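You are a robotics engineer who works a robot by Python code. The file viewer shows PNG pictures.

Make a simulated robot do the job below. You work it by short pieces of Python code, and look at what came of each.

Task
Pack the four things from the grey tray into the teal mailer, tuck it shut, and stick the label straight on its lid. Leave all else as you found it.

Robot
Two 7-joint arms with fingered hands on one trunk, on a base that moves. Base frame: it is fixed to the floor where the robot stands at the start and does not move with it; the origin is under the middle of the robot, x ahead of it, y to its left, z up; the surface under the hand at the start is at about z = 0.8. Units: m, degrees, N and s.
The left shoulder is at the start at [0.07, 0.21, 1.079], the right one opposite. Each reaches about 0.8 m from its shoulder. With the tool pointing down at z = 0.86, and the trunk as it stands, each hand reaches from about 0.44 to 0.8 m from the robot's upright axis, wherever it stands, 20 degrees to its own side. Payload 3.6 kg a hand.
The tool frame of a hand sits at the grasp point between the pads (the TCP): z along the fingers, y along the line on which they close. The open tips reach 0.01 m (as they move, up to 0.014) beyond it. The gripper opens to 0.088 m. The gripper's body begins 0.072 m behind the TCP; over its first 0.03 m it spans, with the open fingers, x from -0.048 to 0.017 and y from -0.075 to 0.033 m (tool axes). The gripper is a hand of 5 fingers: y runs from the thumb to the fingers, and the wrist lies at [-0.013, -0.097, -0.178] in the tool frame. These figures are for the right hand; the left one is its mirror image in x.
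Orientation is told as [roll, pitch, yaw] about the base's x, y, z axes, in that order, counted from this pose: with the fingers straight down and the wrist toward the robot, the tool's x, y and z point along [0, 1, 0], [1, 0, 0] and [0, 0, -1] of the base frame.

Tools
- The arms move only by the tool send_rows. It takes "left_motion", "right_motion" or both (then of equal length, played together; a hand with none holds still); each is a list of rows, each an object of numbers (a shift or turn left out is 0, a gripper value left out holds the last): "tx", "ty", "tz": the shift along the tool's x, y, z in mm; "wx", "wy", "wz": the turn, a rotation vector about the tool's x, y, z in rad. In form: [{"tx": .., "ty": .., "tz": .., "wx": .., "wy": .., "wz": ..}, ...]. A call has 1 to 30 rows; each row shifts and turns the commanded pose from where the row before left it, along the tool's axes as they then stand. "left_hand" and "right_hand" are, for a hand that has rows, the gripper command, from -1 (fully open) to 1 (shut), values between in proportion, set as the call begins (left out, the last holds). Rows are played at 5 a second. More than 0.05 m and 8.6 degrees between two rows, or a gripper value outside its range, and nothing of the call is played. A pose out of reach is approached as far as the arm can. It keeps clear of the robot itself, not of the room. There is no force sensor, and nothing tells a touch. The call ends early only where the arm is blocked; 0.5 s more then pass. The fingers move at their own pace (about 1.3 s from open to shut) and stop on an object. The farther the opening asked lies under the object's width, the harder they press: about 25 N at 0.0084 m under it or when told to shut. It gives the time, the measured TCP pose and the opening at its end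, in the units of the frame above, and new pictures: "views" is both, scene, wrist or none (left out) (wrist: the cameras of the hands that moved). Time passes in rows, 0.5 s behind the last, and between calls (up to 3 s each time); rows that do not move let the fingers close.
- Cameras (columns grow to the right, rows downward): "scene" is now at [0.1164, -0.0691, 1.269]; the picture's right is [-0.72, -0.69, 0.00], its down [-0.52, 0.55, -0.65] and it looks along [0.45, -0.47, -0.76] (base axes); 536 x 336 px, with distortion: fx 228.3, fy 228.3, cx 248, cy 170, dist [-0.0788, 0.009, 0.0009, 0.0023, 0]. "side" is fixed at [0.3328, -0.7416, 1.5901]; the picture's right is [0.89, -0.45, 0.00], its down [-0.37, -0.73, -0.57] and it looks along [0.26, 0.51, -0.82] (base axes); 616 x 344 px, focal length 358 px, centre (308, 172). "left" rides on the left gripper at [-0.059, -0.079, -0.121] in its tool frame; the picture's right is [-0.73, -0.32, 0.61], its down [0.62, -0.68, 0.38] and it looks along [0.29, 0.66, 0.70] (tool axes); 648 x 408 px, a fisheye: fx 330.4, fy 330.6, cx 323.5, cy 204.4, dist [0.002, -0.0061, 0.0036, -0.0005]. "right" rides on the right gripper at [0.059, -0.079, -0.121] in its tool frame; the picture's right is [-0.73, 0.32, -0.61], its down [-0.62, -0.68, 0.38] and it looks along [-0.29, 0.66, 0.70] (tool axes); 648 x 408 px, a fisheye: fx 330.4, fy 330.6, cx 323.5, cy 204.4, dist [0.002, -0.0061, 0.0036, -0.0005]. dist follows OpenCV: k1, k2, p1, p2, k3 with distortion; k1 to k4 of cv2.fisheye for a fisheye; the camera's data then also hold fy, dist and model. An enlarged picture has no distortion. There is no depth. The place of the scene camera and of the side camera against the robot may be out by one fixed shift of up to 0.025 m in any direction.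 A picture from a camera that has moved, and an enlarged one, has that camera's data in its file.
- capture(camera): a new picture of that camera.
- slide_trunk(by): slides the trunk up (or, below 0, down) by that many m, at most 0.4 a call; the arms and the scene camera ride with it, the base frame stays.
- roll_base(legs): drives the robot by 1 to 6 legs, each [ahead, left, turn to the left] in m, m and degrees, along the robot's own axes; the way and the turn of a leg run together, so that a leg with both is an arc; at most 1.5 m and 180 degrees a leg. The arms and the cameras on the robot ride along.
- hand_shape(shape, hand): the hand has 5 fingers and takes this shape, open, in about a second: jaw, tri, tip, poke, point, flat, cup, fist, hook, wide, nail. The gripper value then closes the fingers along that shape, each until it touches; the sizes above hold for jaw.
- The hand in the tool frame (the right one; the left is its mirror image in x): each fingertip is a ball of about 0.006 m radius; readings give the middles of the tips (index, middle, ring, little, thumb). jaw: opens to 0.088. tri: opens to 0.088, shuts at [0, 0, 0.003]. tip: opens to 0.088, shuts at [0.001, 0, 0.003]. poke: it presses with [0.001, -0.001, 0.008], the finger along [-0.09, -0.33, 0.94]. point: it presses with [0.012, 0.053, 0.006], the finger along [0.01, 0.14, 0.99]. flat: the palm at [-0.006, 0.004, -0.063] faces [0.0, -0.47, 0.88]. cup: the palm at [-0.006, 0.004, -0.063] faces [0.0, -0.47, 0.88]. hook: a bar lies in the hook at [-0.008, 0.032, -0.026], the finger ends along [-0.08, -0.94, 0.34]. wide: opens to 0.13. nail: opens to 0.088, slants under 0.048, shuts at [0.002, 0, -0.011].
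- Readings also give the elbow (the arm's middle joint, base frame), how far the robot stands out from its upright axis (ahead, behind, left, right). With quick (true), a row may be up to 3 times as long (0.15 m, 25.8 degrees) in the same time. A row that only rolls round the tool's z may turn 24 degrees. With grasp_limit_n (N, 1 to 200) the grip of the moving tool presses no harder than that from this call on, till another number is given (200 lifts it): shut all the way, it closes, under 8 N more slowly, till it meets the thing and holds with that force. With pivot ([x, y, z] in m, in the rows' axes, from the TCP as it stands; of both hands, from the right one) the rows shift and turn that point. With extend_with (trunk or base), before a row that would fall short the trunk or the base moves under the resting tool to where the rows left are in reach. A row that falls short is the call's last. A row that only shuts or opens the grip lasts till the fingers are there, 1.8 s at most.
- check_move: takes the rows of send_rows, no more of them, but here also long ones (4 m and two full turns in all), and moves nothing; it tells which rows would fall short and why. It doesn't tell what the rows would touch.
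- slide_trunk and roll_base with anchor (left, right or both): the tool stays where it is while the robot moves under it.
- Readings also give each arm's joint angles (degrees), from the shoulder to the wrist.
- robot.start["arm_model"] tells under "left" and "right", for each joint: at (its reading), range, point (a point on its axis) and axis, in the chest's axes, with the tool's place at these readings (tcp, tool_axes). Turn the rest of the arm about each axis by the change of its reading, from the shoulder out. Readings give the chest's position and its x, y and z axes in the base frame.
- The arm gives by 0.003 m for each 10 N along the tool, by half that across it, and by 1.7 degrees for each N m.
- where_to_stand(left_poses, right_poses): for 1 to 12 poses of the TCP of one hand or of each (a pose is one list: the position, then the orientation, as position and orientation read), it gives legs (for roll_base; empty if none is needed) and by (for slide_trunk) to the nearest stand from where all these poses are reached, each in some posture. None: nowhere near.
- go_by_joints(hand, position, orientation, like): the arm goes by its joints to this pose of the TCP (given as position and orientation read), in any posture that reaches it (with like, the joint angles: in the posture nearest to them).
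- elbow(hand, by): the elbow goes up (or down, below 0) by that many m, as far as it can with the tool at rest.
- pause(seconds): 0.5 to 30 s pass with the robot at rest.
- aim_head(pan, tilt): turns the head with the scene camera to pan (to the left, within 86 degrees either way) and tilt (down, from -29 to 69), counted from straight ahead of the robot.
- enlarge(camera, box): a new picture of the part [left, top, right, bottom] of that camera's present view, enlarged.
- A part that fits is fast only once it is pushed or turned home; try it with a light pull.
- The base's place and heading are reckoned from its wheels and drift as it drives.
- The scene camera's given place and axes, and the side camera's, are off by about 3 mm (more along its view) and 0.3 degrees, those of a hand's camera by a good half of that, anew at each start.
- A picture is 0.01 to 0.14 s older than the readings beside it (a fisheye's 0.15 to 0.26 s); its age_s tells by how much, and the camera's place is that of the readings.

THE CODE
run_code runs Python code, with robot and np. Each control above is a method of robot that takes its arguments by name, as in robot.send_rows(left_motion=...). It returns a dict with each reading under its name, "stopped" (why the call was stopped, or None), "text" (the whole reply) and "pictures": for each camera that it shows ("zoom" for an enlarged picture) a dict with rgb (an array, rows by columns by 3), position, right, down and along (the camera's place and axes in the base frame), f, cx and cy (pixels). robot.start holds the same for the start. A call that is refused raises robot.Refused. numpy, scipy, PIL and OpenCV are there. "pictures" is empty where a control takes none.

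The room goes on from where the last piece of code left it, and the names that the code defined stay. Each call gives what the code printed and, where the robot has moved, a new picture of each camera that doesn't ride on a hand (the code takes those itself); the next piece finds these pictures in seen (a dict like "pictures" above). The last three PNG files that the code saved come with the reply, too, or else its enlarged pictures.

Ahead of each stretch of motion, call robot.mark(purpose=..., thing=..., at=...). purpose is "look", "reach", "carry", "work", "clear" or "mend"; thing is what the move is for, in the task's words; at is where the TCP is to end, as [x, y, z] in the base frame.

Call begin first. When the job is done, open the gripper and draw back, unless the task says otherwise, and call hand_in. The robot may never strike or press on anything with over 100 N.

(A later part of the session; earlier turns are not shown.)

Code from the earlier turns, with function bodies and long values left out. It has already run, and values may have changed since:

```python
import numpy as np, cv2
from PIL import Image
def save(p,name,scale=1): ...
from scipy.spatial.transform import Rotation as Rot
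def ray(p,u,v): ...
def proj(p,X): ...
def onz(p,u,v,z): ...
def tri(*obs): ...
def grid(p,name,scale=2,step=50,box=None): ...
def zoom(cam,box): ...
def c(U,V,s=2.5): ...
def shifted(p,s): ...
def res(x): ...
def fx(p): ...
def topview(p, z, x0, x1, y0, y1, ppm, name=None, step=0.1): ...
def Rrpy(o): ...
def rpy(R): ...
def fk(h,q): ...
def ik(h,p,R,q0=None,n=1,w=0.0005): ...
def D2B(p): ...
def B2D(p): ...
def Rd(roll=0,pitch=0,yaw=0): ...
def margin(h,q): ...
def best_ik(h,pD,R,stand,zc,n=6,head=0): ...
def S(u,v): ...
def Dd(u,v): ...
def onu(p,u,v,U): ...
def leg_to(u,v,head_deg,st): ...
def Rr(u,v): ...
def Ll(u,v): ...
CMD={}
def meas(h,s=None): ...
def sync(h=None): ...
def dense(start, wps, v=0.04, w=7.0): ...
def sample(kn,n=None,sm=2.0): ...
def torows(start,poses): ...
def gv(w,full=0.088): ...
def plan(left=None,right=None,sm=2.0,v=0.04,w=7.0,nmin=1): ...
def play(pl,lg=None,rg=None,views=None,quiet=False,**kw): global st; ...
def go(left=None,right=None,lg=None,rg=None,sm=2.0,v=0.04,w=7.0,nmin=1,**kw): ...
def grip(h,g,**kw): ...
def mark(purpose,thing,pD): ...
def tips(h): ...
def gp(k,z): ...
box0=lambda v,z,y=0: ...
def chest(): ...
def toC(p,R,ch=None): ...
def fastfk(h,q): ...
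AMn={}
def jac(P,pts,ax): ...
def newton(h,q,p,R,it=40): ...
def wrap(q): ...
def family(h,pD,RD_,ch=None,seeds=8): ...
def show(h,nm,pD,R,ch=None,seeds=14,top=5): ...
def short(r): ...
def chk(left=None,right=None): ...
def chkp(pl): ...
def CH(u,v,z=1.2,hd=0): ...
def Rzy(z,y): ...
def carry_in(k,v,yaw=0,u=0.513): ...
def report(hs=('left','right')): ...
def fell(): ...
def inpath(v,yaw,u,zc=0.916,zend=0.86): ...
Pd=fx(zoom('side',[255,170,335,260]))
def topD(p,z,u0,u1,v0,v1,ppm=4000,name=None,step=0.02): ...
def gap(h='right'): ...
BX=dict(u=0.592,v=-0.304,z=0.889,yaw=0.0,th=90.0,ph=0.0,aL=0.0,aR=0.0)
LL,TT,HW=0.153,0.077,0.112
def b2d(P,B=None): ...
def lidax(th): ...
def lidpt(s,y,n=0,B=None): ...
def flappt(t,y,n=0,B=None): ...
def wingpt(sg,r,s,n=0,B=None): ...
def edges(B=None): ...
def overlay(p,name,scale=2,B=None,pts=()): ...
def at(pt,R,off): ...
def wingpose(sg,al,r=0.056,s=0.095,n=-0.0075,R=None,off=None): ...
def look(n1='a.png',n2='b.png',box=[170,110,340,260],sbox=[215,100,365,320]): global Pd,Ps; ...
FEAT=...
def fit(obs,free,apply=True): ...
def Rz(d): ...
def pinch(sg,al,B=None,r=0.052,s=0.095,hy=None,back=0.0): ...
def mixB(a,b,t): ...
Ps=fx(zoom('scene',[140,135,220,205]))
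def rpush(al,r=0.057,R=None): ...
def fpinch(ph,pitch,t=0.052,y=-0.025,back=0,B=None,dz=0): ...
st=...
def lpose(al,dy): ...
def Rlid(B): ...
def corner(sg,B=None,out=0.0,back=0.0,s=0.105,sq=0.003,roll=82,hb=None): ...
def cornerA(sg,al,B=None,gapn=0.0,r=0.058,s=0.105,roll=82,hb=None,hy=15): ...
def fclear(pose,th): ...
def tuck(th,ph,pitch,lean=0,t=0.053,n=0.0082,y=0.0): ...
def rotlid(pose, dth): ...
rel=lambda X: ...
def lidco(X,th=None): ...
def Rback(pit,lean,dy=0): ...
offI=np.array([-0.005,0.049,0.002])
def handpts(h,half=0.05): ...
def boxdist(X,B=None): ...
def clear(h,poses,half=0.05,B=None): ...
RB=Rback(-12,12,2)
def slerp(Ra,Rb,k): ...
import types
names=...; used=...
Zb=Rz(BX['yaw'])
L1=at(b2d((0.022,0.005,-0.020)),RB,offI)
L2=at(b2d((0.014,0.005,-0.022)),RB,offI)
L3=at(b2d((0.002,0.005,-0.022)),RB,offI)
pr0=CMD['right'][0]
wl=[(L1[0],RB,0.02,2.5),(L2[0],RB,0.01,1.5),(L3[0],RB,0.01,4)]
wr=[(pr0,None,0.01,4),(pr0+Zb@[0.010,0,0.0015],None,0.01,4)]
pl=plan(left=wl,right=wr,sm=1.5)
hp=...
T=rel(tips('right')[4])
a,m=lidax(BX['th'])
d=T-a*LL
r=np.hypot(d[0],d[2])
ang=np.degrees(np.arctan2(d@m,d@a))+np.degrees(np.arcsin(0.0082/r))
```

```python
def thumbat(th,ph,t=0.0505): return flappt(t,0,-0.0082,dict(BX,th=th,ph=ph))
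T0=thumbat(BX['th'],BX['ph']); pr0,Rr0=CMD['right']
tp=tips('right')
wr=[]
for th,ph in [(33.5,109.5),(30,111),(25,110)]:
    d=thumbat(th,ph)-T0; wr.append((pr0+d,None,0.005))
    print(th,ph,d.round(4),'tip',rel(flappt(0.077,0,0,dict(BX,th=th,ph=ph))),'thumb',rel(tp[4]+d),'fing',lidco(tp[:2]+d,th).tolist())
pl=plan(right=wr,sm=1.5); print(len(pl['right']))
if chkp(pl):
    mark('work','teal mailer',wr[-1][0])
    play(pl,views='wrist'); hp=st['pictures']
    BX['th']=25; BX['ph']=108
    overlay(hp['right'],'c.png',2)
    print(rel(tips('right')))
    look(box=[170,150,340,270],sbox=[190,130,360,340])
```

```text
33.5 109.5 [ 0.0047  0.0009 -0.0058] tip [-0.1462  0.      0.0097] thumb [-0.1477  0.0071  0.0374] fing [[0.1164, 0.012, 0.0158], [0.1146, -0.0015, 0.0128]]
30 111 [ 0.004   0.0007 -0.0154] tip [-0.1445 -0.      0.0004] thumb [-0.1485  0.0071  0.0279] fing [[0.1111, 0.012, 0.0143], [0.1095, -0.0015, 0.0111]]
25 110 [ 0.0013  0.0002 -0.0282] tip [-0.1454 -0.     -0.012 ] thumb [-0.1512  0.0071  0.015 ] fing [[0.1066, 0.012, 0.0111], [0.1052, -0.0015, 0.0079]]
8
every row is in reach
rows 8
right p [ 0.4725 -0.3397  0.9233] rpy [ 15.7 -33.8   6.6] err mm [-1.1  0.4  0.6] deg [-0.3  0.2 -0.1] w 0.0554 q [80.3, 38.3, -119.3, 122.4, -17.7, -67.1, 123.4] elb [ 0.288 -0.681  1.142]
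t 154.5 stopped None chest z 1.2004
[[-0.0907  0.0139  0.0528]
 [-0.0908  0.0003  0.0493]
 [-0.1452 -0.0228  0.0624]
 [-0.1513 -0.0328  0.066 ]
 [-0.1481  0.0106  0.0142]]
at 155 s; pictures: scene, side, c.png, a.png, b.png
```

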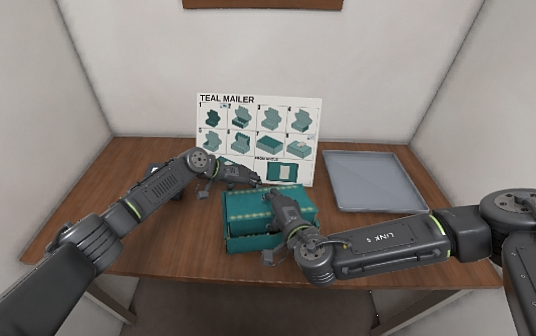

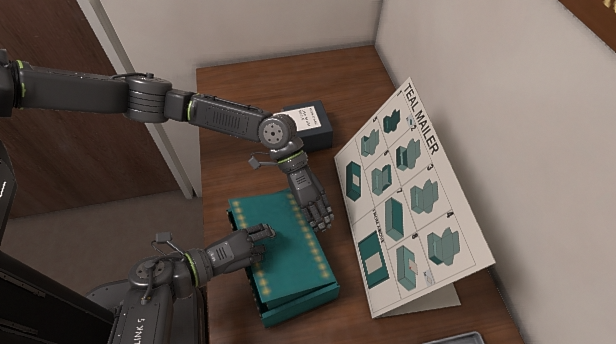

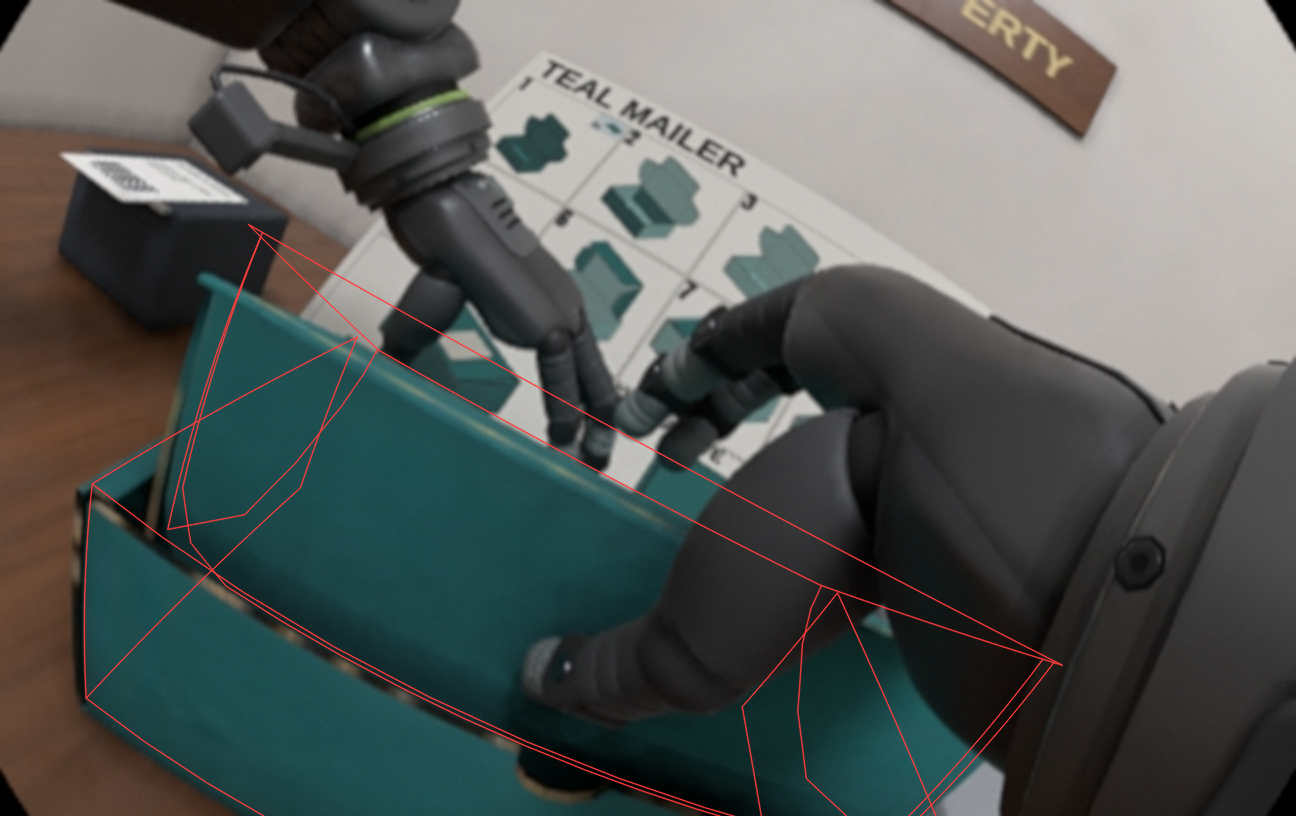

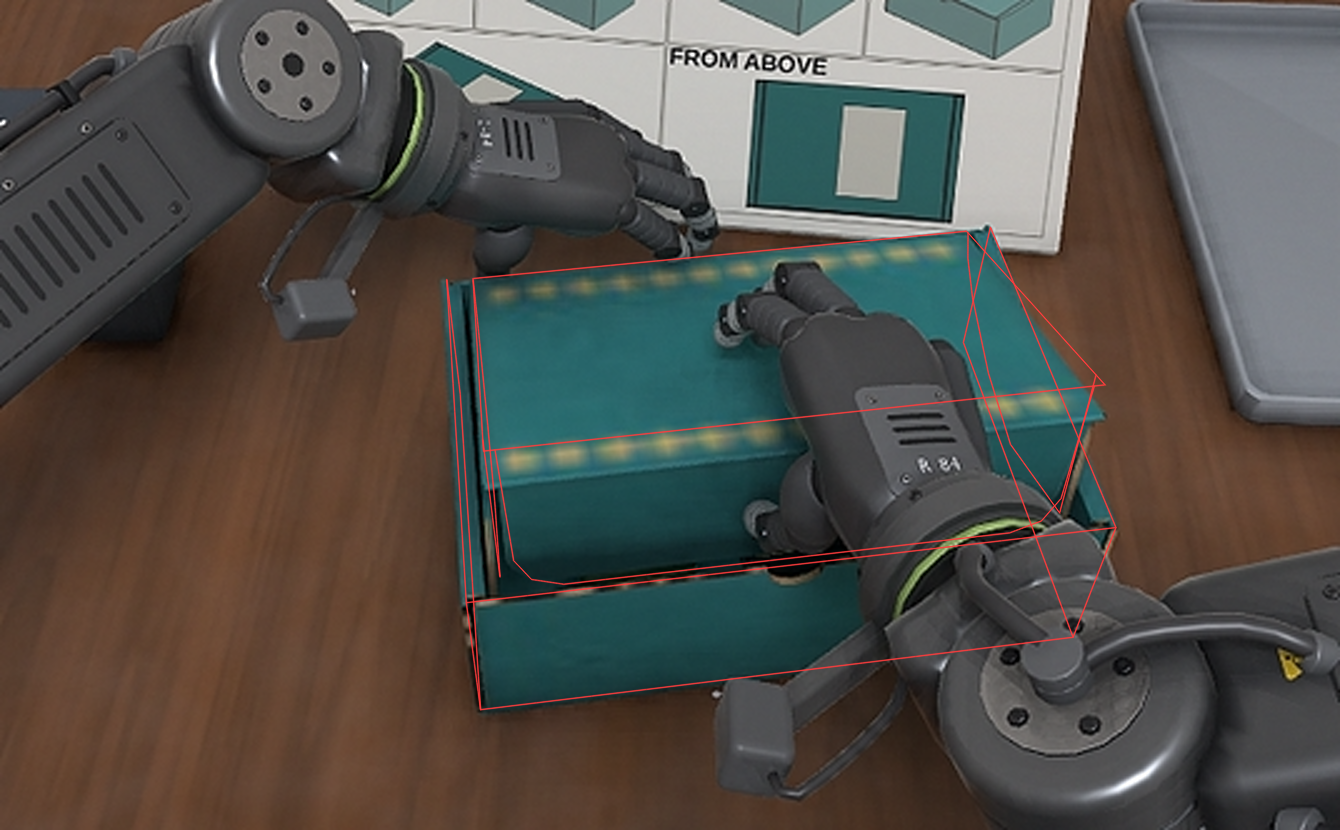

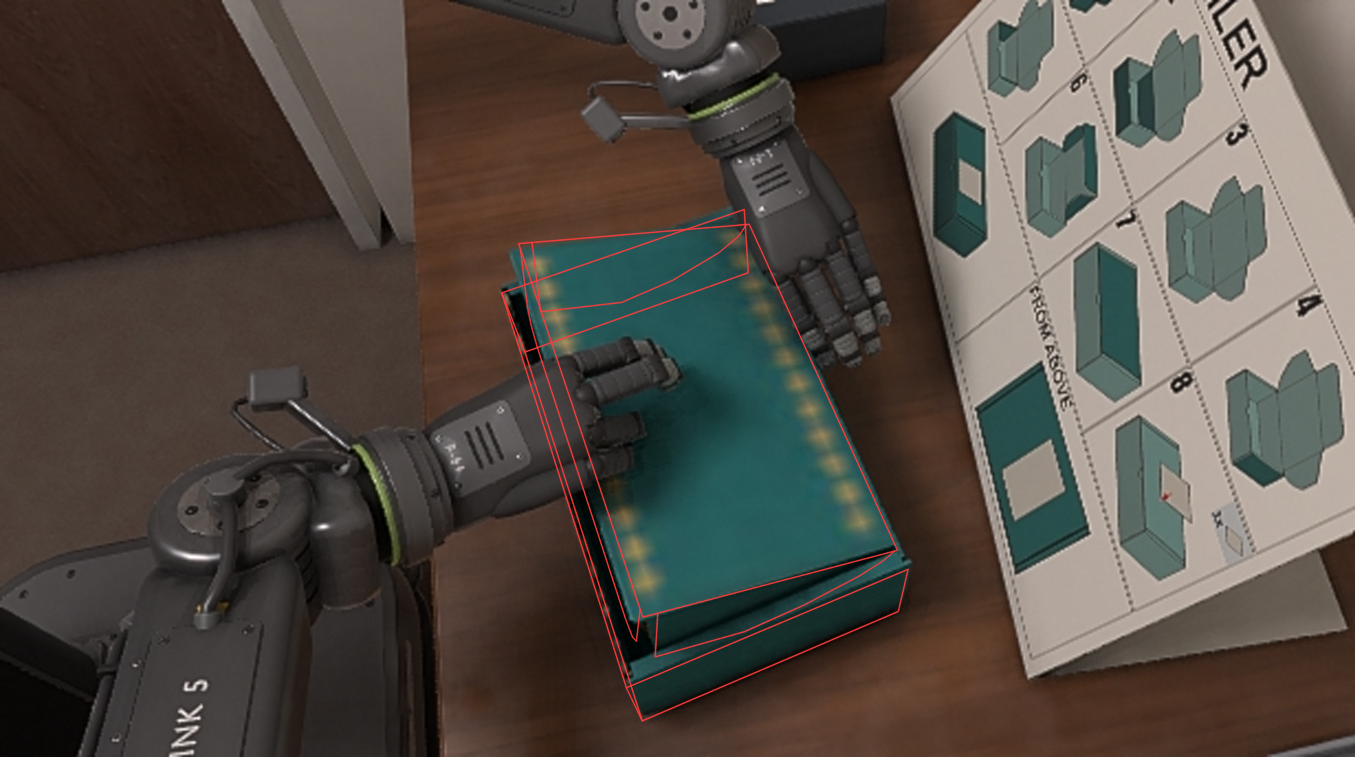

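```python
fit([(Ps,2.5,dict(FLt=(466,601),FLb=(480,711),BLt=(444,281),FRt=(1116,531),lidL=(481,489),lidR=(1104,417))),
     (Pd,2.2,dict(BRt=(911,563),lidL=(511,251),lidR=(634,624))),
     (hp['right'],2,dict(FLt=(78,490),FLb=(84,706),lidL=(199,273)))],['u','v','yaw','th'])
offM=np.array([-0.0075,0.0335,0.003])
def press(th,s,pitch,lean,n=0.0078,y=0.0):
    B=dict(BX,th=th); R=Rz(B['yaw']-2)@Rd(0,pitch,0)@Rot.from_euler('y',lean,degrees=True).as_matrix()
    return at(lidpt(s,y,-n,B),R,offM)
wr=[press(BX['th'],0.122,-20,11)+(0.01,),press(10,0.124,-14,8)+(0.008,),press(-0.7,0.125,-10,6)+(0.007,)]
pl=plan(right=wr,sm=1.5,w=5); print(len(pl['right']))
ft=np.array(st['right_fingertips'])
for p_,R_ in pl['right']: print(rel(p_+ft@R_.T)[[1,2,4]][:,[0,2]].tolist())
if chkp(pl):
    mark('work','teal mailer',wr[-1][0])
    play(pl,views='wrist'); hp=st['pictures']
    BX['th']=0; BX['ph']=90
    overlay(hp['right'],'c.png',2)
    print(rel(tips('right')))
    look(box=[170,150,340,270],sbox=[190,130,360,340])
```

```text
{'u': 0.591, 'v': -0.325, 'z': 0.8883, 'yaw': 10.7818, 'th': 20.3596, 'ph': 108.0, 'aL': 91.0, 'aR': 91.0}
{'FLt': 2.0, 'FLb': 2.1, 'BLt': 0.9, 'FRt': 1.4, 'lidL': 2.3, 'lidR': 0.7, 'BRt': 3.3}
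10
[[-0.0914, 0.0488], [-0.1456, 0.0634], [-0.1495, 0.0152]]
[[-0.0986, 0.0492], [-0.1515, 0.0683], [-0.1591, 0.0198]]
[[-0.1066, 0.0494], [-0.1577, 0.0734], [-0.1694, 0.0251]]
[[-0.1131, 0.0465], [-0.1624, 0.0744], [-0.1774, 0.0264]]
[[-0.1171, 0.0389], [-0.1652, 0.0695], [-0.1822, 0.0215]]
[[-0.1205, 0.0308], [-0.1675, 0.0636], [-0.1862, 0.0159]]
[[-0.1226, 0.0231], [-0.1686, 0.0575], [-0.1887, 0.01]]
[[-0.124, 0.0156], [-0.1693, 0.0513], [-0.1903, 0.004]]
[[-0.1253, 0.0088], [-0.1699, 0.0456], [-0.1919, -0.0015]]
[[-0.1258, 0.0062], [-0.1701, 0.0434], [-0.1924, -0.0036]]
every row is in reach
rows 10
right p [ 0.4332 -0.3478  0.8934] rpy [  6.  -10.1   8.5] err mm [-0.6 -1.4  0.9] deg [ 0.  -0.1 -0.3] w 0.0568 q [87.6, 33.7, -119.6, 123.6, 17.7, -66.7, 110.0] elb [ 0.304 -0.66   1.178]
t 158.0 stopped None chest z 1.2033
[[-0.125   0.0124  0.0085]
 [-0.1267 -0.0014  0.0073]
 [-0.1741 -0.018   0.0479]
 [-0.1754 -0.0283  0.0515]
 [-0.1934  0.0086 -0.0034]]
at 158 s; pictures: scene, side, c.png, a.png, b.png
```

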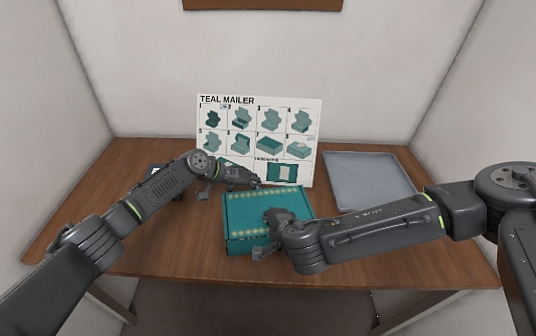

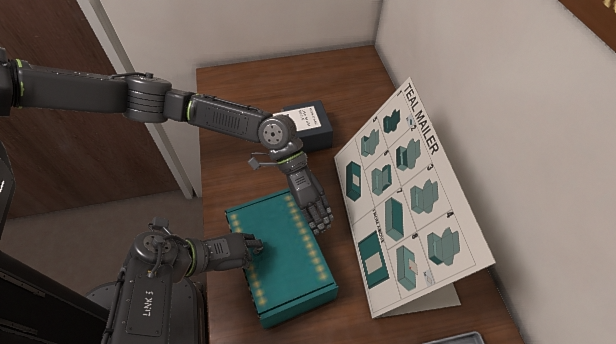

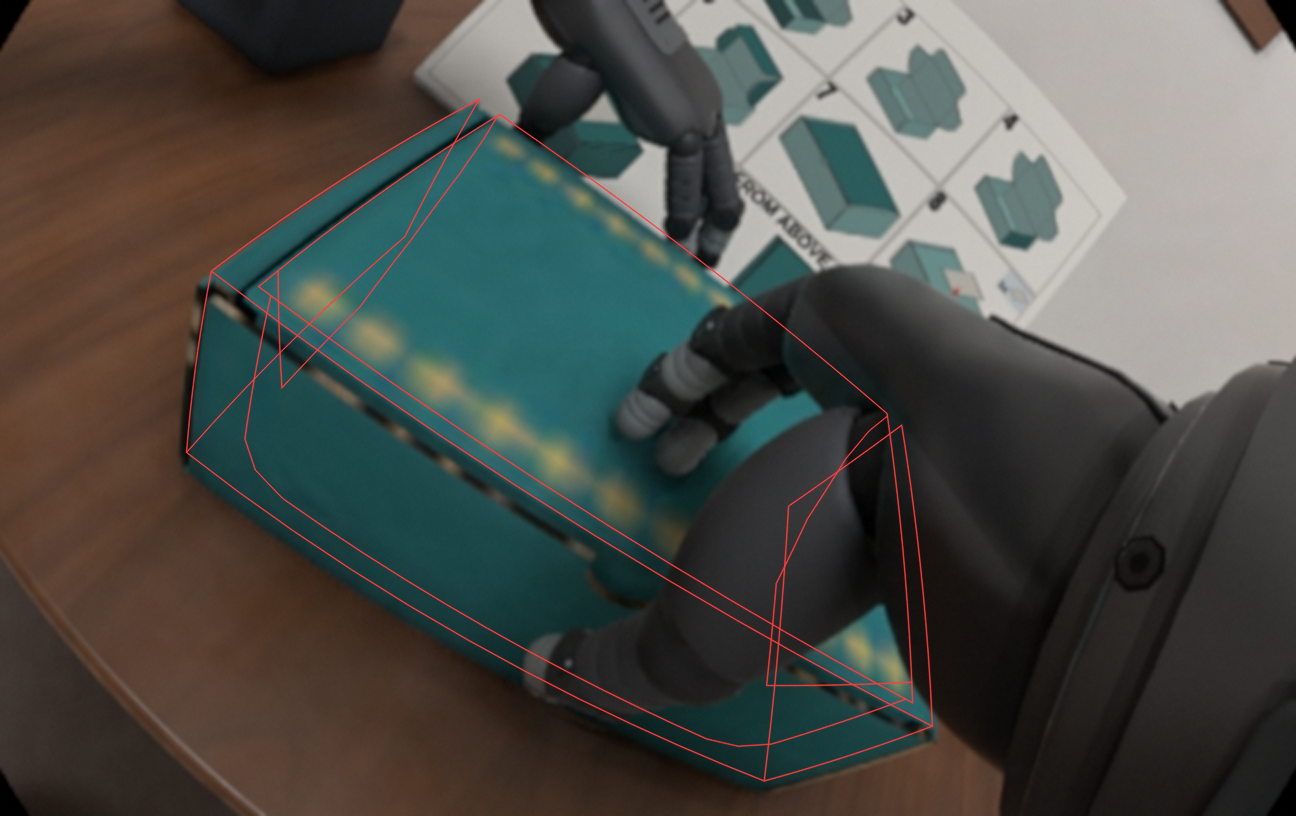

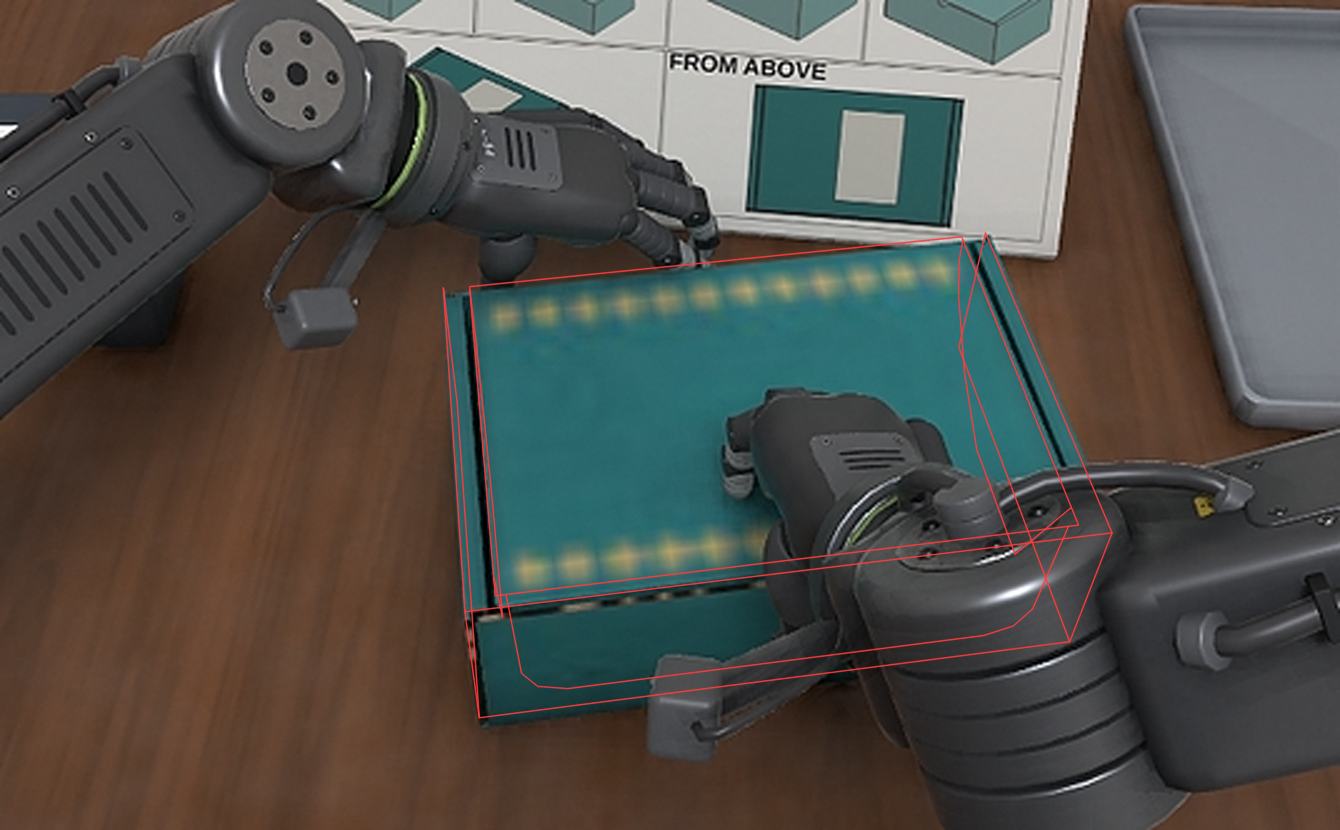

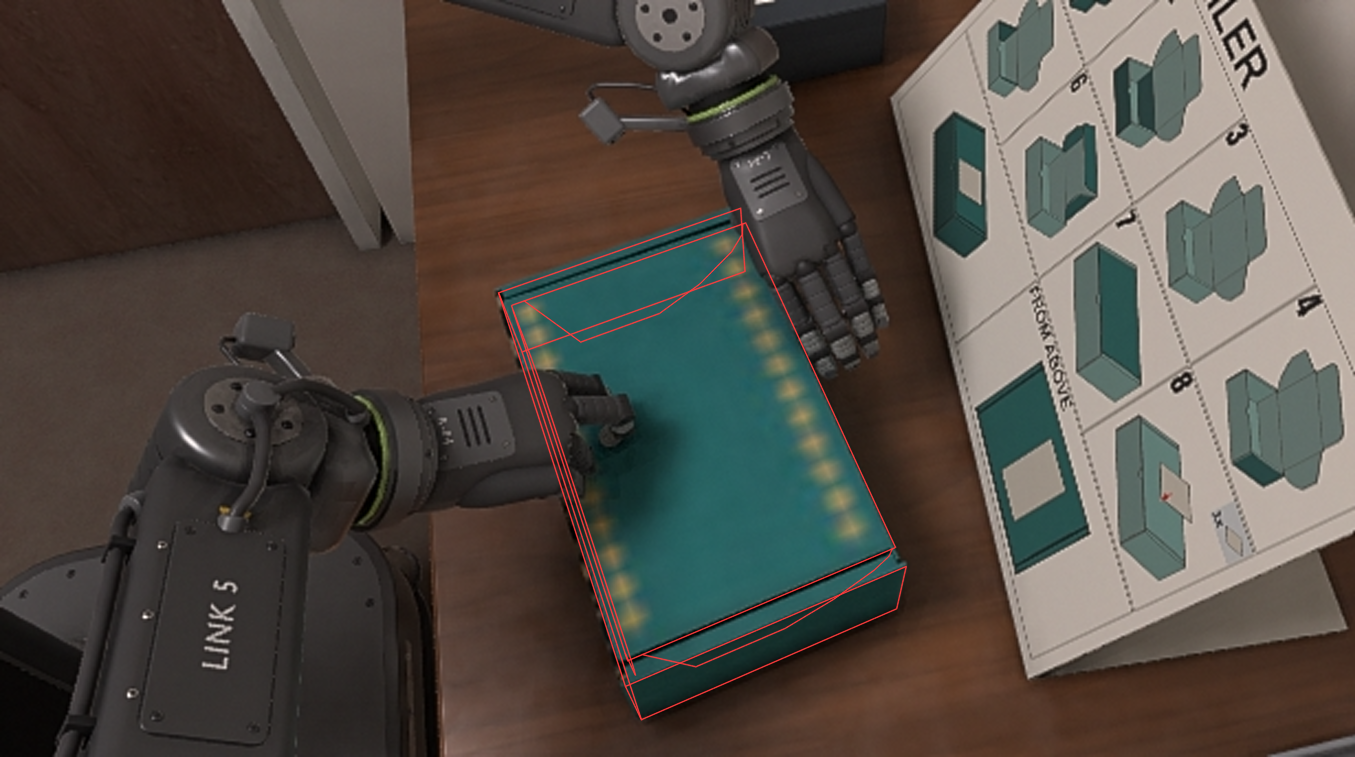

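```python
z1=zoom('right',[80,110,230,230]); save(z1,'a.png',2)
z2=fx(zoom('scene',[258,155,304,188])); save(z2,'b.png',2)
z3=fx(zoom('side',[345,215,400,300])); save(z3,'c.png',2)
print(z1['rgb'].shape,z2['rgb'].shape,z3['rgb'].shape)
```

```text
(648, 648, 3) (332, 536, 3) (344, 616, 3)
at 158 s; pictures: a.png, b.png, c.png
```

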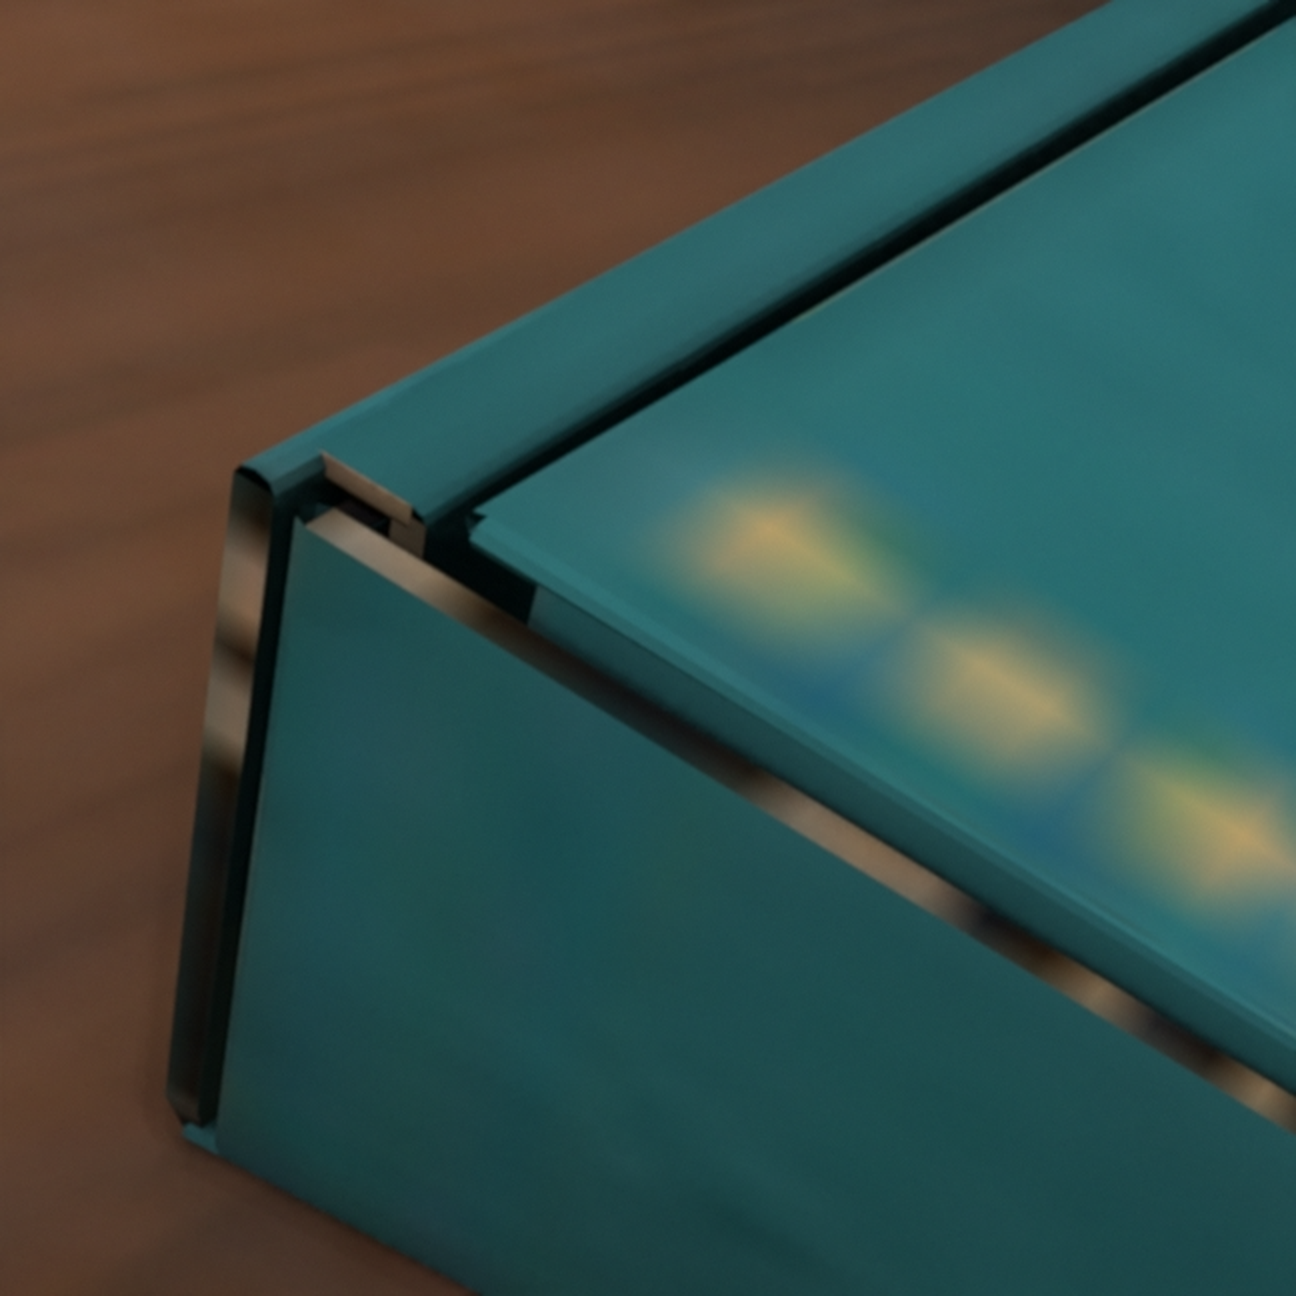

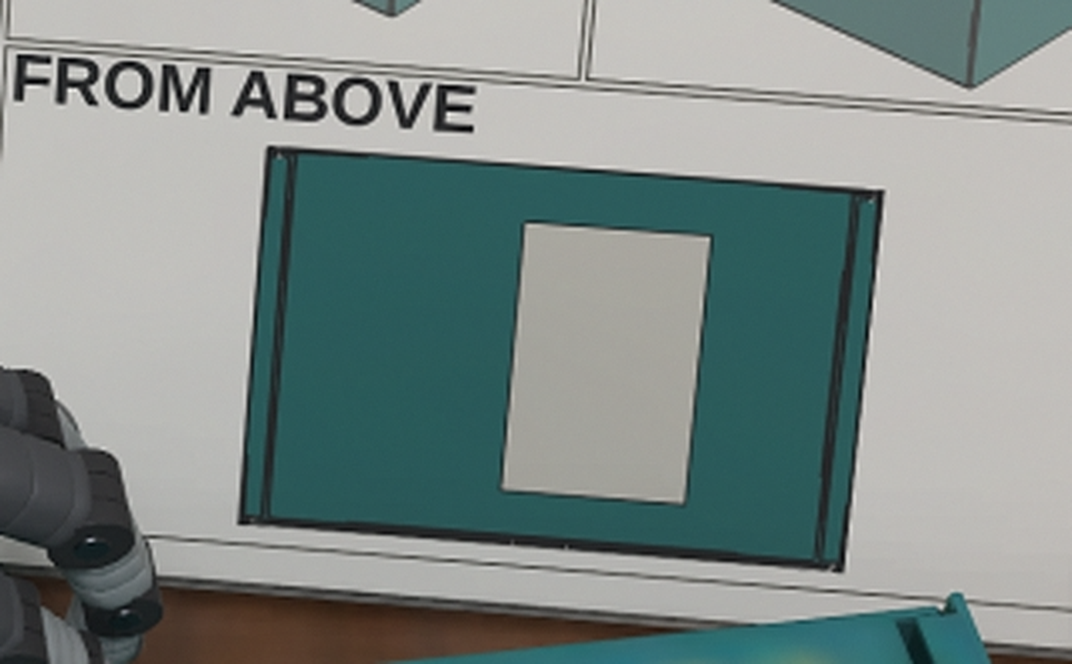

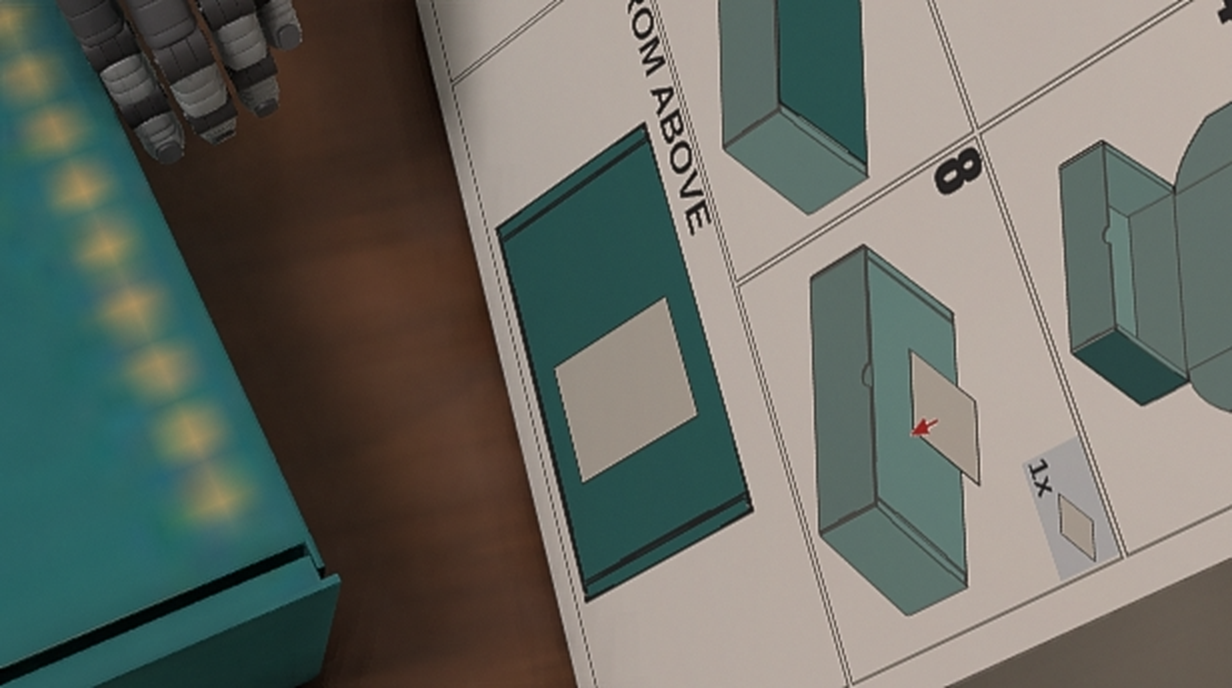

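```python
Hm=cv2.getPerspectiveTransform(np.float32([(268,147),(884,191),(843,572),(239,523)]),np.float32([(0.001,.1235),(0.001,-.1235),(-.158,-.1235),(-.158,.1235)]))
lc=cv2.perspectiveTransform(np.float32([[(525,222),(712,236),(685,505),(501,490)]]),Hm)[0]; print(lc.round(4),lc.mean(0))
fit([(Ps,2.5,dict(FLt=(467,616),FLb=(480,725),BLt=(446,294),BRt=(988,237))),
     (Pd,2.2,dict(BRt=(906,566),FLt=(497,292))),
     (hp['right'],2,dict(FLt=(201,287),FLb=(184,464),FRb=(765,790),FRt=(936,738),BLt=(472,103)))],['u','v','yaw','z'],apply=False)
def Ry_(d): return Rot.from_euler('y',d,degrees=True).as_matrix()
def Rup(psi,al=0): return Rz(psi)@Ry_(al)@np.array([[0,0,1],[-1,0,0],[0,-1,0.]])
def Rdn(psi,al=0): return Rz(psi)@Ry_(al)@np.array([[0,0,1],[1,0,0],[0,1,0.]])
print(np.linalg.det(Rup(0)),np.linalg.det(Rdn(0)))
pk=np.array([0.573,0.008,0.8785]); pp=b2d((-0.125,-0.019,0.03))
for nm,f,al in (('up',Rup,0),('dn',Rdn,28)):
  for off in (-15,-30,-45):
    show('left','%s pick %d'%(nm,off),pk,Rz(3.5)@f(off,al),top=3)
    show('left','%s place %d'%(nm,off),pp,Rz(BX['yaw'])@Ry_(16)@f(off,0),top=3)
```

```text
[[-0.0223  0.0175]
 [-0.0224 -0.0576]
 [-0.1351 -0.0575]
 [-0.135   0.0174]] [-0.0787 -0.02  ]
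{'u': 0.5882, 'v': -0.3261, 'z': 0.8878, 'yaw': 10.9221, 'th': 0.0, 'ph': 90.0, 'aL': 91.0, 'aR': 91.0}
{'FLt': 1.6, 'FLb': 1.1, 'BLt': 1.7, 'BRt': 2.9, 'FRb': 1.3, 'FRt': 1.9}
1.0 1.0
up pick -15 116
   m 47 [  44.   62.  -71.   97.   20.  -27. -123.] elb [0.16 0.17 1.09]
   m 35 [  74.   61. -111.   97.    2.  -24.  -88.] elb [0.2  0.17 1.14]
   m 19 [ 11.   7.  15.  97.  28. -61. 151.] elb [ 0.12 -0.05  0.91]
up place -15 37
   m 19 [ 100.   -3. -127.  102. -131.   62.  124.] elb [ 0.34 -0.13  1.24]
   m 19 [ 101.   -4. -128.  102.   50.  -61.  -56.] elb [ 0.34 -0.13  1.24]
up pick -30 163
   m 53 [  36.   62.  -59.   90. -110.   19.   -4.] elb [0.15 0.17 1.08]
   m 39 [  14.   44.  -17.   90. -117.   41.  -23.] elb [0.12 0.12 0.99]
   m 39 [  71.   64. -108.   90.   34.   -4. -132.] elb [0.19 0.17 1.14]
up place -30 59
   m 25 [  93.   10. -121.  108.   36.  -56.  -70.] elb [ 0.34 -0.06  1.21]
   m 20 [  97.    7. -125.  108. -144.   53.  115.] elb [ 0.34 -0.07  1.22]
   m  5 [  58.   18.  -84.  108. -155.   75.   75.] elb [ 0.29 -0.02  1.04]
up pick -45 118
   m 59 [ 59.  63. -88.  79. -41.  22. -72.] elb [0.18 0.17 1.12]
   m 49 [ 39.  60. -58.  79. 114. -30. 122.] elb [0.16 0.16 1.08]
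   m 46 [ 32.  57. -45.  79. -75.  35. -54.] elb [0.15 0.16 1.05]
up place -45 82
   m 34 [  83.   22. -111.  110.   32.  -46.  -94.] elb [0.33 0.   1.15]
   m 16 [  71.   25.  -98.  110. -147.   52.   74.] elb [0.31 0.01 1.1 ]
   m 15 [  46.   23.  -71.  110.   30.  -65. -130.] elb [0.26 0.   1.01]
dn pick -15 158
   m 60 [  7.  37. -19.  81.  33.  21.   6.] elb [0.1  0.09 0.96]
   m 50 [  5.  27.  -5.  81. -10.  19.  38.] elb [0.09 0.05 0.93]
   m 44 [ 22.  52. -52.  81.  75.  36. -17.] elb [0.13 0.14 1.02]
dn place -15 53
   m 24 [  10.    1.  -56.   85. -107.  -57.  110.] elb [ 0.11 -0.11  0.9 ]
   m 24 [ 10.   1. -56.  85.  72.  56. -70.] elb [ 0.11 -0.11  0.9 ]
   m  6 [  -7.  -17.  -30.   85. -150.  -36.  132.] elb [ 0.03 -0.19  0.91]
dn pick -30 116
   m 46 [ 14.  41. -23.  70.   0.  34.  43.] elb [0.12 0.1  0.98]
   m 41 [ 11.  27.   1.  70. -40.  40.  67.] elb [0.12 0.05 0.94]
   m 40 [ 28.  53. -55.  70.  42.  40.  19.] elb [0.15 0.14 1.03]
dn place -30 71
   m 32 [  13.   10.  -58.   89. -109.  -48.  125.] elb [ 0.12 -0.06  0.91]
   m 32 [ 13.  10. -58.  89.  71.  48. -55.] elb [ 0.12 -0.06  0.91]
   m 17 [ -3.  -6. -34.  89.  31.  30. -32.] elb [ 0.05 -0.14  0.9 ]
dn pick -45 100
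   m 25 [ 29.  44. -41.  52.  -0.  55.  52.] elb [0.17 0.11 1.01]
   m 20 [ 48.  50. -84.  52.  38.  60.  36.] elb [0.2  0.13 1.06]
   m 20 [  23.   31.   -7.   52.  142.  -60. -112.] elb [0.17 0.07 0.97]
dn place -45 89
   m 38 [ 16.  15. -59.  88.  61.  41. -31.] elb [ 0.14 -0.03  0.92]
   m 28 [  26.   20.  -73.   88. -105.  -51.  143.] elb [ 0.18 -0.01  0.94]
   m 25 [  2.   3. -36.  88.  19.  28.  -5.] elb [ 0.07 -0.09  0.9 ]
at 158 s; pictures: none, as the robot has not moved
```

```python
BX.update(u=0.5882,v=-0.3261,z=0.8880,yaw=10.92,th=0.0,ph=90.0)
def aabb(X,lo,hi):
    d=np.maximum(np.array(lo)-X,X-np.array(hi)); return np.linalg.norm(np.maximum(d,0),axis=1)+np.minimum(d.max(1),0)
def sheetd(X):
    u0=0.70+(X[:,1]+0.08)*0.052; d=((u0+(X[:,2]-0.807)*0.6)-X[:,0])*0.857
    return np.where((X[:,1]<-0.06)&(X[:,2]<1.09),d,np.maximum(d,np.maximum(X[:,1]+0.08,X[:,2]-1.067)))
def clr(h,poses,half=0.05):
    H_=handpts(h,half); out=[]
    for p,R in poses:
        X=p+H_[:,:3]@R.T; r=H_[:,3]
        out.append([round(1000*a.min()) for a in (aabb((X-b2d((0,0,0)))@Rz(BX['yaw']),(-.158,-.1235,-.082),(.001,.1235,.001))-r, aabb(X,(0.56,-0.055,0.807),(0.71,0.07,0.88))-r, sheetd(X)-r, X[:,2]-r-0.807)])
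    return np.array(out).T
def qpath(h,poses):
    q=np.array(st[h+'_joint angles'],float); out=[]
    for p,R in poses:
        pc,Rc=toC(p,R,None); q,ok=newton(h,q,pc,Rc); out.append(np.r_[q.round(),ok])
    return np.array(out).astype(int)
OFF=-40
RP=Rz(3.5)@Rup(OFF,0); pre=pk-RP[:,2]*0.065
pl0,Rl0=CMD['left']; print('turn',np.degrees((Rot.from_matrix(RP@Rl0.T)).as_rotvec()).round())
Zb=Rz(BX['yaw'])
wl=[(pl0+Zb@[0.012,0,0.03],slerp(Rl0,RP,0.02),0.02),(np.array([0.585,-0.21,0.955]),slerp(Rl0,RP,0.17)),(np.array([0.50,-0.05,0.96]),slerp(Rl0,RP,0.6)),(pre+[-0.015,0.005,0.025],slerp(Rl0,RP,0.93)),(pre,RP)]
pl=plan(left=wl,v=0.04,w=8.0); print(len(pl['left'])); print(clr('left',pl['left'])); print(qpath('left',pl['left'])); chkp(pl)
for yw,pt in ((100.9,0),(90,0),(70,0)):
    for uu in (-0.033,-0.125): show('right','pin yaw %d u %.3f'%(yw,uu),b2d((uu,-0.02,0.009)),Rd(0,pt,yw),top=2)
```

```text
turn [ 71. -94. -84.]
22
[[ -3   8  14  27  43  51  48  45  49  62  77  93 112 129 143 160 179 199 220 231 232 232]
 [121 131 141 133 122 114 104  96  92  92  95  90  84  78  71  65  60  56  51  41  31  27]
 [ 79  83  95 117 141 159 170 180 191 201 213 225 235 235 228 220 212 203 195 180 164 159]
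 [ 37  51  73  99 124 133 130 126 123 119 115 112 108 100  89  77  66  55  44  29  15   9]]
[[  55   17  -55   57   89  -52  -70    1]
 [  56   18  -55   57   88  -53  -70    1]
 [  58   20  -56   61   87  -55  -70    1]
 [  59   25  -56   69   86  -57  -71    1]
 [  59   30  -57   77   85  -59  -73    1]
 [  59   35  -57   83   84  -60  -77    1]
 [  58   39  -57   88   83  -60  -82    1]
 [  57   43  -57   93   82  -60  -87    1]
 [  55   48  -57   98   81  -58  -93    1]
 [  54   53  -57  102   80  -57  -99    1]
 [  52   57  -57  106   80  -55 -106    1]
 [  50   62  -56  110   80  -52 -114    1]
 [  47   67  -56  112   80  -48 -122    1]
 [  45   71  -57  113   80  -44 -131    1]
 [  43   73  -57  112   81  -39 -141    1]
 [  41   75  -58  110   83  -35 -153    1]
 [  38   77  -59  108   87  -30 -166    1]
 [  36   77  -59  104   94  -26 -182    1]
 [  33   77  -58  100  104  -23 -201    1]
 [  29   75  -55   96  112  -22 -220    1]
 [  27   72  -53   91  116  -22 -232    1]
 [  26   70  -52   90  117  -22 -236    1]]
left hand would fall short: row 18, 19, 20, 22 (row 18: joint 7 at its end (1 is at the shoulder); short by 0.011 m and 4.0 degrees; another posture of the arm reaches the last pose; with extend_with the robot looks for a place from which the rows are in reach)
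pin yaw 100 u -0.033 49
   m 21 [  89.   13. -123.   47.  -25.   60.   89.] elb [ 0.34 -0.56  1.18]
   m 19 [  86.   15. -113.   47.  144.  -62.  -87.] elb [ 0.34 -0.56  1.17]
pin yaw 100 u -0.125 59
   m 33 [  89.   33. -112.   85.  -50.   48.  109.] elb [ 0.31 -0.65  1.19]
   m 33 [  90.   33. -114.   84.  131.  -47.  -71.] elb [ 0.31 -0.65  1.19]
pin yaw 90 u -0.033 58
   m 30 [  89.   19. -117.   57.  -36.   50.  104.] elb [ 0.34 -0.58  1.18]
   m 27 [  85.   20. -107.   57.  133.  -53.  -71.] elb [ 0.33 -0.59  1.17]
pin yaw 90 u -0.125 69
   m 38 [  87.   37. -108.   90.  118.  -42.  -54.] elb [ 0.3  -0.67  1.18]
   m 38 [  87.   36. -109.   90.  -61.   42.  126.] elb [ 0.3  -0.67  1.18]
pin yaw 70 u -0.033 77
   m 39 [  83.   27. -102.   71.  111.  -41.  -38.] elb [ 0.32 -0.62  1.16]
   m 33 [  89.   25. -113.   71.  -57.   36.  138.] elb [ 0.33 -0.62  1.19]
pin yaw 70 u -0.125 83
   m 43 [  81.   41. -102.   99.   90.  -38.  -16.] elb [ 0.28 -0.69  1.16]
   m 18 [ 51.  37. -60.  99.  73. -62. -21.] elb [ 0.25 -0.68  1.05]
at 158 s; pictures: scene, side
```

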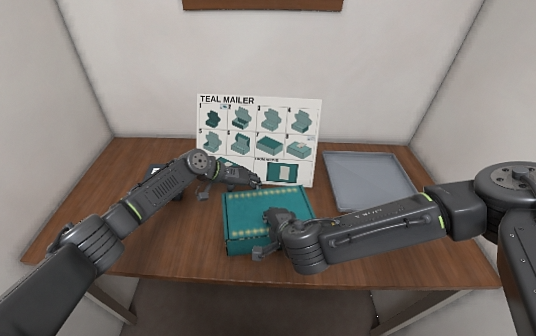

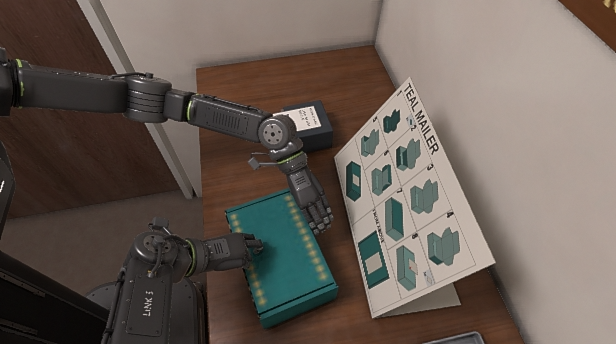

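```python
def qpath(h,poses,q=None):
    q=np.array(st[h+'_joint angles'] if q is None else q,float); out=[]
    for p,R in poses:
        pc,Rc=toC(p,R,None); q,ok=newton(h,q,pc,Rc); out.append(np.r_[q.round(),ok])
    return np.array(out).astype(int)
lo,hi=AMn['left']['rng'].T
for OFF in (-30,-38):
    RP=Rz(3.5)@Rup(OFF,0); pre=pk-RP[:,2]*0.065+[0,0,0.01]; RQ=Rz(BX['yaw'])@Ry_(20)@Rup(OFF,0)
    F=family('left',pre,RP,None,14); F=F[np.minimum(F-lo,hi-F).min(1)>8]
    kn=dense((pre,RP),[(pk,RP),(pk+[-0.04,0,0.03],RP),(pk+[-0.09,-0.10,0.09],slerp(RP,RQ,.3)),(pp+[0,0,0.05],RQ),(pp,RQ)],0.03,7); ps=sample(kn)
    shown=[]
    print('OFF',OFF)
    for q in F[np.argsort(F[:,0])]:
        if all(np.abs(q-s_).max()>22 for s_ in shown):
            shown.append(q); Q_=qpath('left',ps,q)[:,:7]; print(q.round(),'pick',Q_[3],'end',Q_[-1],'m',np.minimum(Q_-lo,hi-Q_).min().round(),'step',np.abs(np.diff(Q_,axis=0)).max())
```

```text
OFF -30
[  -2.   43.    1.  101. -115.   47.  -28.] pick [   7   39   -5   96 -121   49  -24] end [  23    0  -45  107 -174   88   35] m -15.0 step 8
[ -2.  44.  -0. 101.  66. -45. 153.] pick [  8  40  -7  96  59 -48 157] end [ 24   0 -45 107   7 -88 216] m -44.0 step 8
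[  2.  22.  18. 101.  55. -66. 139.] pick [  9  20  12  96  49 -65 142] end [ 13 -13 -33 107  -5 -89 198] m -26.0 step 8
[   2.   20.   19.  101. -126.   68.  -42.] pick [   9   18   14   96 -132   67  -39] end [  12  -14  -32  107 -186   89   17] m -22.0 step 8
[   4.   63.  -22.  101. -109.   27.  -15.] pick [  14   54  -26   96 -116   34  -12] end [  31    7  -53  107 -167   87   45] m -13.0 step 8
[  20.   72.  -47.  101. -109.   16.   -4.] pick [  26   63  -46   96 -115   24   -2] end [  38   11  -60  107 -162   84   53] m -10.0 step 9
[  40.   75.  -72.  101. -115.   10.    7.] pick [  43   68  -69   96 -118   16   10] end [  47   15  -70  107 -156   81   63] m -5.0 step 9
[  52.   76.  -86.  101.   57.   -7. -163.] pick [  54   69  -84   96   56  -12 -161] end [  53   17  -77  107   27  -78 -111] m -2.0 step 8
[  59.   76.  -94.  101. -131.    6.   27.] pick [  61   69  -93   96 -130   10   28] end [  58   18  -82  107 -150   75   74] m 1.0 step 8
[  65.   76. -102.  101.   35.   -4. -138.] pick [  70   68 -104   96   38   -8 -137] end [ 67  18 -92 107  34 -70 -98] m 7.0 step 8
[  68.   75. -105.  101. -153.    4.   51.] pick [  73   68 -108   96 -150    7   52] end [  73   18  -98  107 -144   67   87] m 10.0 step 8
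[  72.   75. -110.  101.   12.   -4. -113.] pick [  78   67 -114   96   16   -6 -112] end [  83   15 -109  107   39  -61  -84] m 15.0 step 8
[  77.   75. -116.  101.  -11.   -4.  -89.] pick [  83   66 -122   96   -7   -6  -87] end [  97    9 -123  107   42  -51  -69] m 2.0 step 9
[  81.   74. -121.  101.  154.    4.  107.] pick [  86   65 -126   96  159    6  109] end [ 105    3 -132  107  222   44  121] m -63.0 step 10
[  83.   74. -123.  101.  -34.   -4.  -64.] pick [  89   65 -129   96  -29   -7  -62] end [ 109   -1 -136  107   41  -40  -53] m -12.0 step 11
[  88.   73. -129.  101.  132.    6.  131.] pick [  92   63 -135   96  138    8  133] end [ 114   -7 -142  107  218   34  138] m -58.0 step 11
[  91.   72. -134.  101.  -56.   -7.  -40.] pick [  95   62 -139   96  -49  -10  -39] end [ 116  -10 -145  107   36  -32  -36] m -20.0 step 10
OFF -38
[   2.   46.   -1.   93. -101.   50.  -43.] pick [  10   42   -8   91 -108   51  -37] end [  25    5  -45  109 -164   83   31] m -10.0 step 8
[  2.  45.   0.  93.  78. -51. 137.] pick [ 10  41  -6  91  71 -51 142] end [ 24   5 -44 109  16 -84 210] m -39.0 step 9
[  8.  63. -23.  93.  94. -32. 139.] pick [ 18  57 -29  91  83 -35 148] end [ 33  12 -55 109  22 -80 222] m -51.0 step 11
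[  9.  63. -25.  93. -85.  31. -42.] pick [ 18  57 -31  91 -96  34 -32] end [  34   13  -55  109 -157   79   43] m -5.0 step 12
[ 23.  71. -47.  93. 108. -21. 134.] pick [ 33  65 -53  91  93 -23 149] end [ 43  18 -66 109  28 -75 233] m -61.0 step 15
[ 24.  71. -49.  93. -71.  21. -46.] pick [ 34  65 -55  91 -86  23 -31] end [  44   18  -67  109 -152   74   54] m 1.0 step 15
[ 41.  74. -71.  93. 122. -15. 125.] pick [ 53  68 -82  91 107 -14 144] end [ 60  22 -84 109  34 -66 248] m -76.0 step 23
[ 42.  74. -72.  93. -57.  15. -56.] pick [ 55  68 -83  91 -72  14 -37] end [  61   22  -85  109 -146   65   69] m 12.0 step 23
[ 60.  75. -95.  93. 142. -11. 109.] pick [  73   68 -108   91  136   -7  122] end [ 117   -9 -148  109  198   27  155] m -36.0 step 23
[ 61.  75. -96.  93. -36.  11. -72.] pick [  74   68 -109   91  -43    7  -60] end [ 117   -8 -148  109   19  -28  -27] m -20.0 step 21
[  76.   74. -114.   93.  -12.    9.  -93.] pick [  81   66 -119   91  -11    5  -88] end [ 106    5 -135  109   33  -36  -58] m -10.0 step 12
[  85.   72. -126.   93.   12.    9. -113.] pick [  86   65 -125   91   14    6 -111] end [  94   14 -122  109   38  -45  -77] m 2.0 step 8
[  90.   71. -132.   93. -156.  -10.   55.] pick [  88   64 -129   91 -152   -6   56] end [  88   18 -115  109 -142   49   95] m 9.0 step 8
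[  94.   70. -138.   93.   36.   11. -134.] pick [  91   64 -132   91   39    7 -134] end [  83   20 -109  109   38  -52  -90] m 10.0 step 8
at 158 s; pictures: none, as the robot has not moved
```

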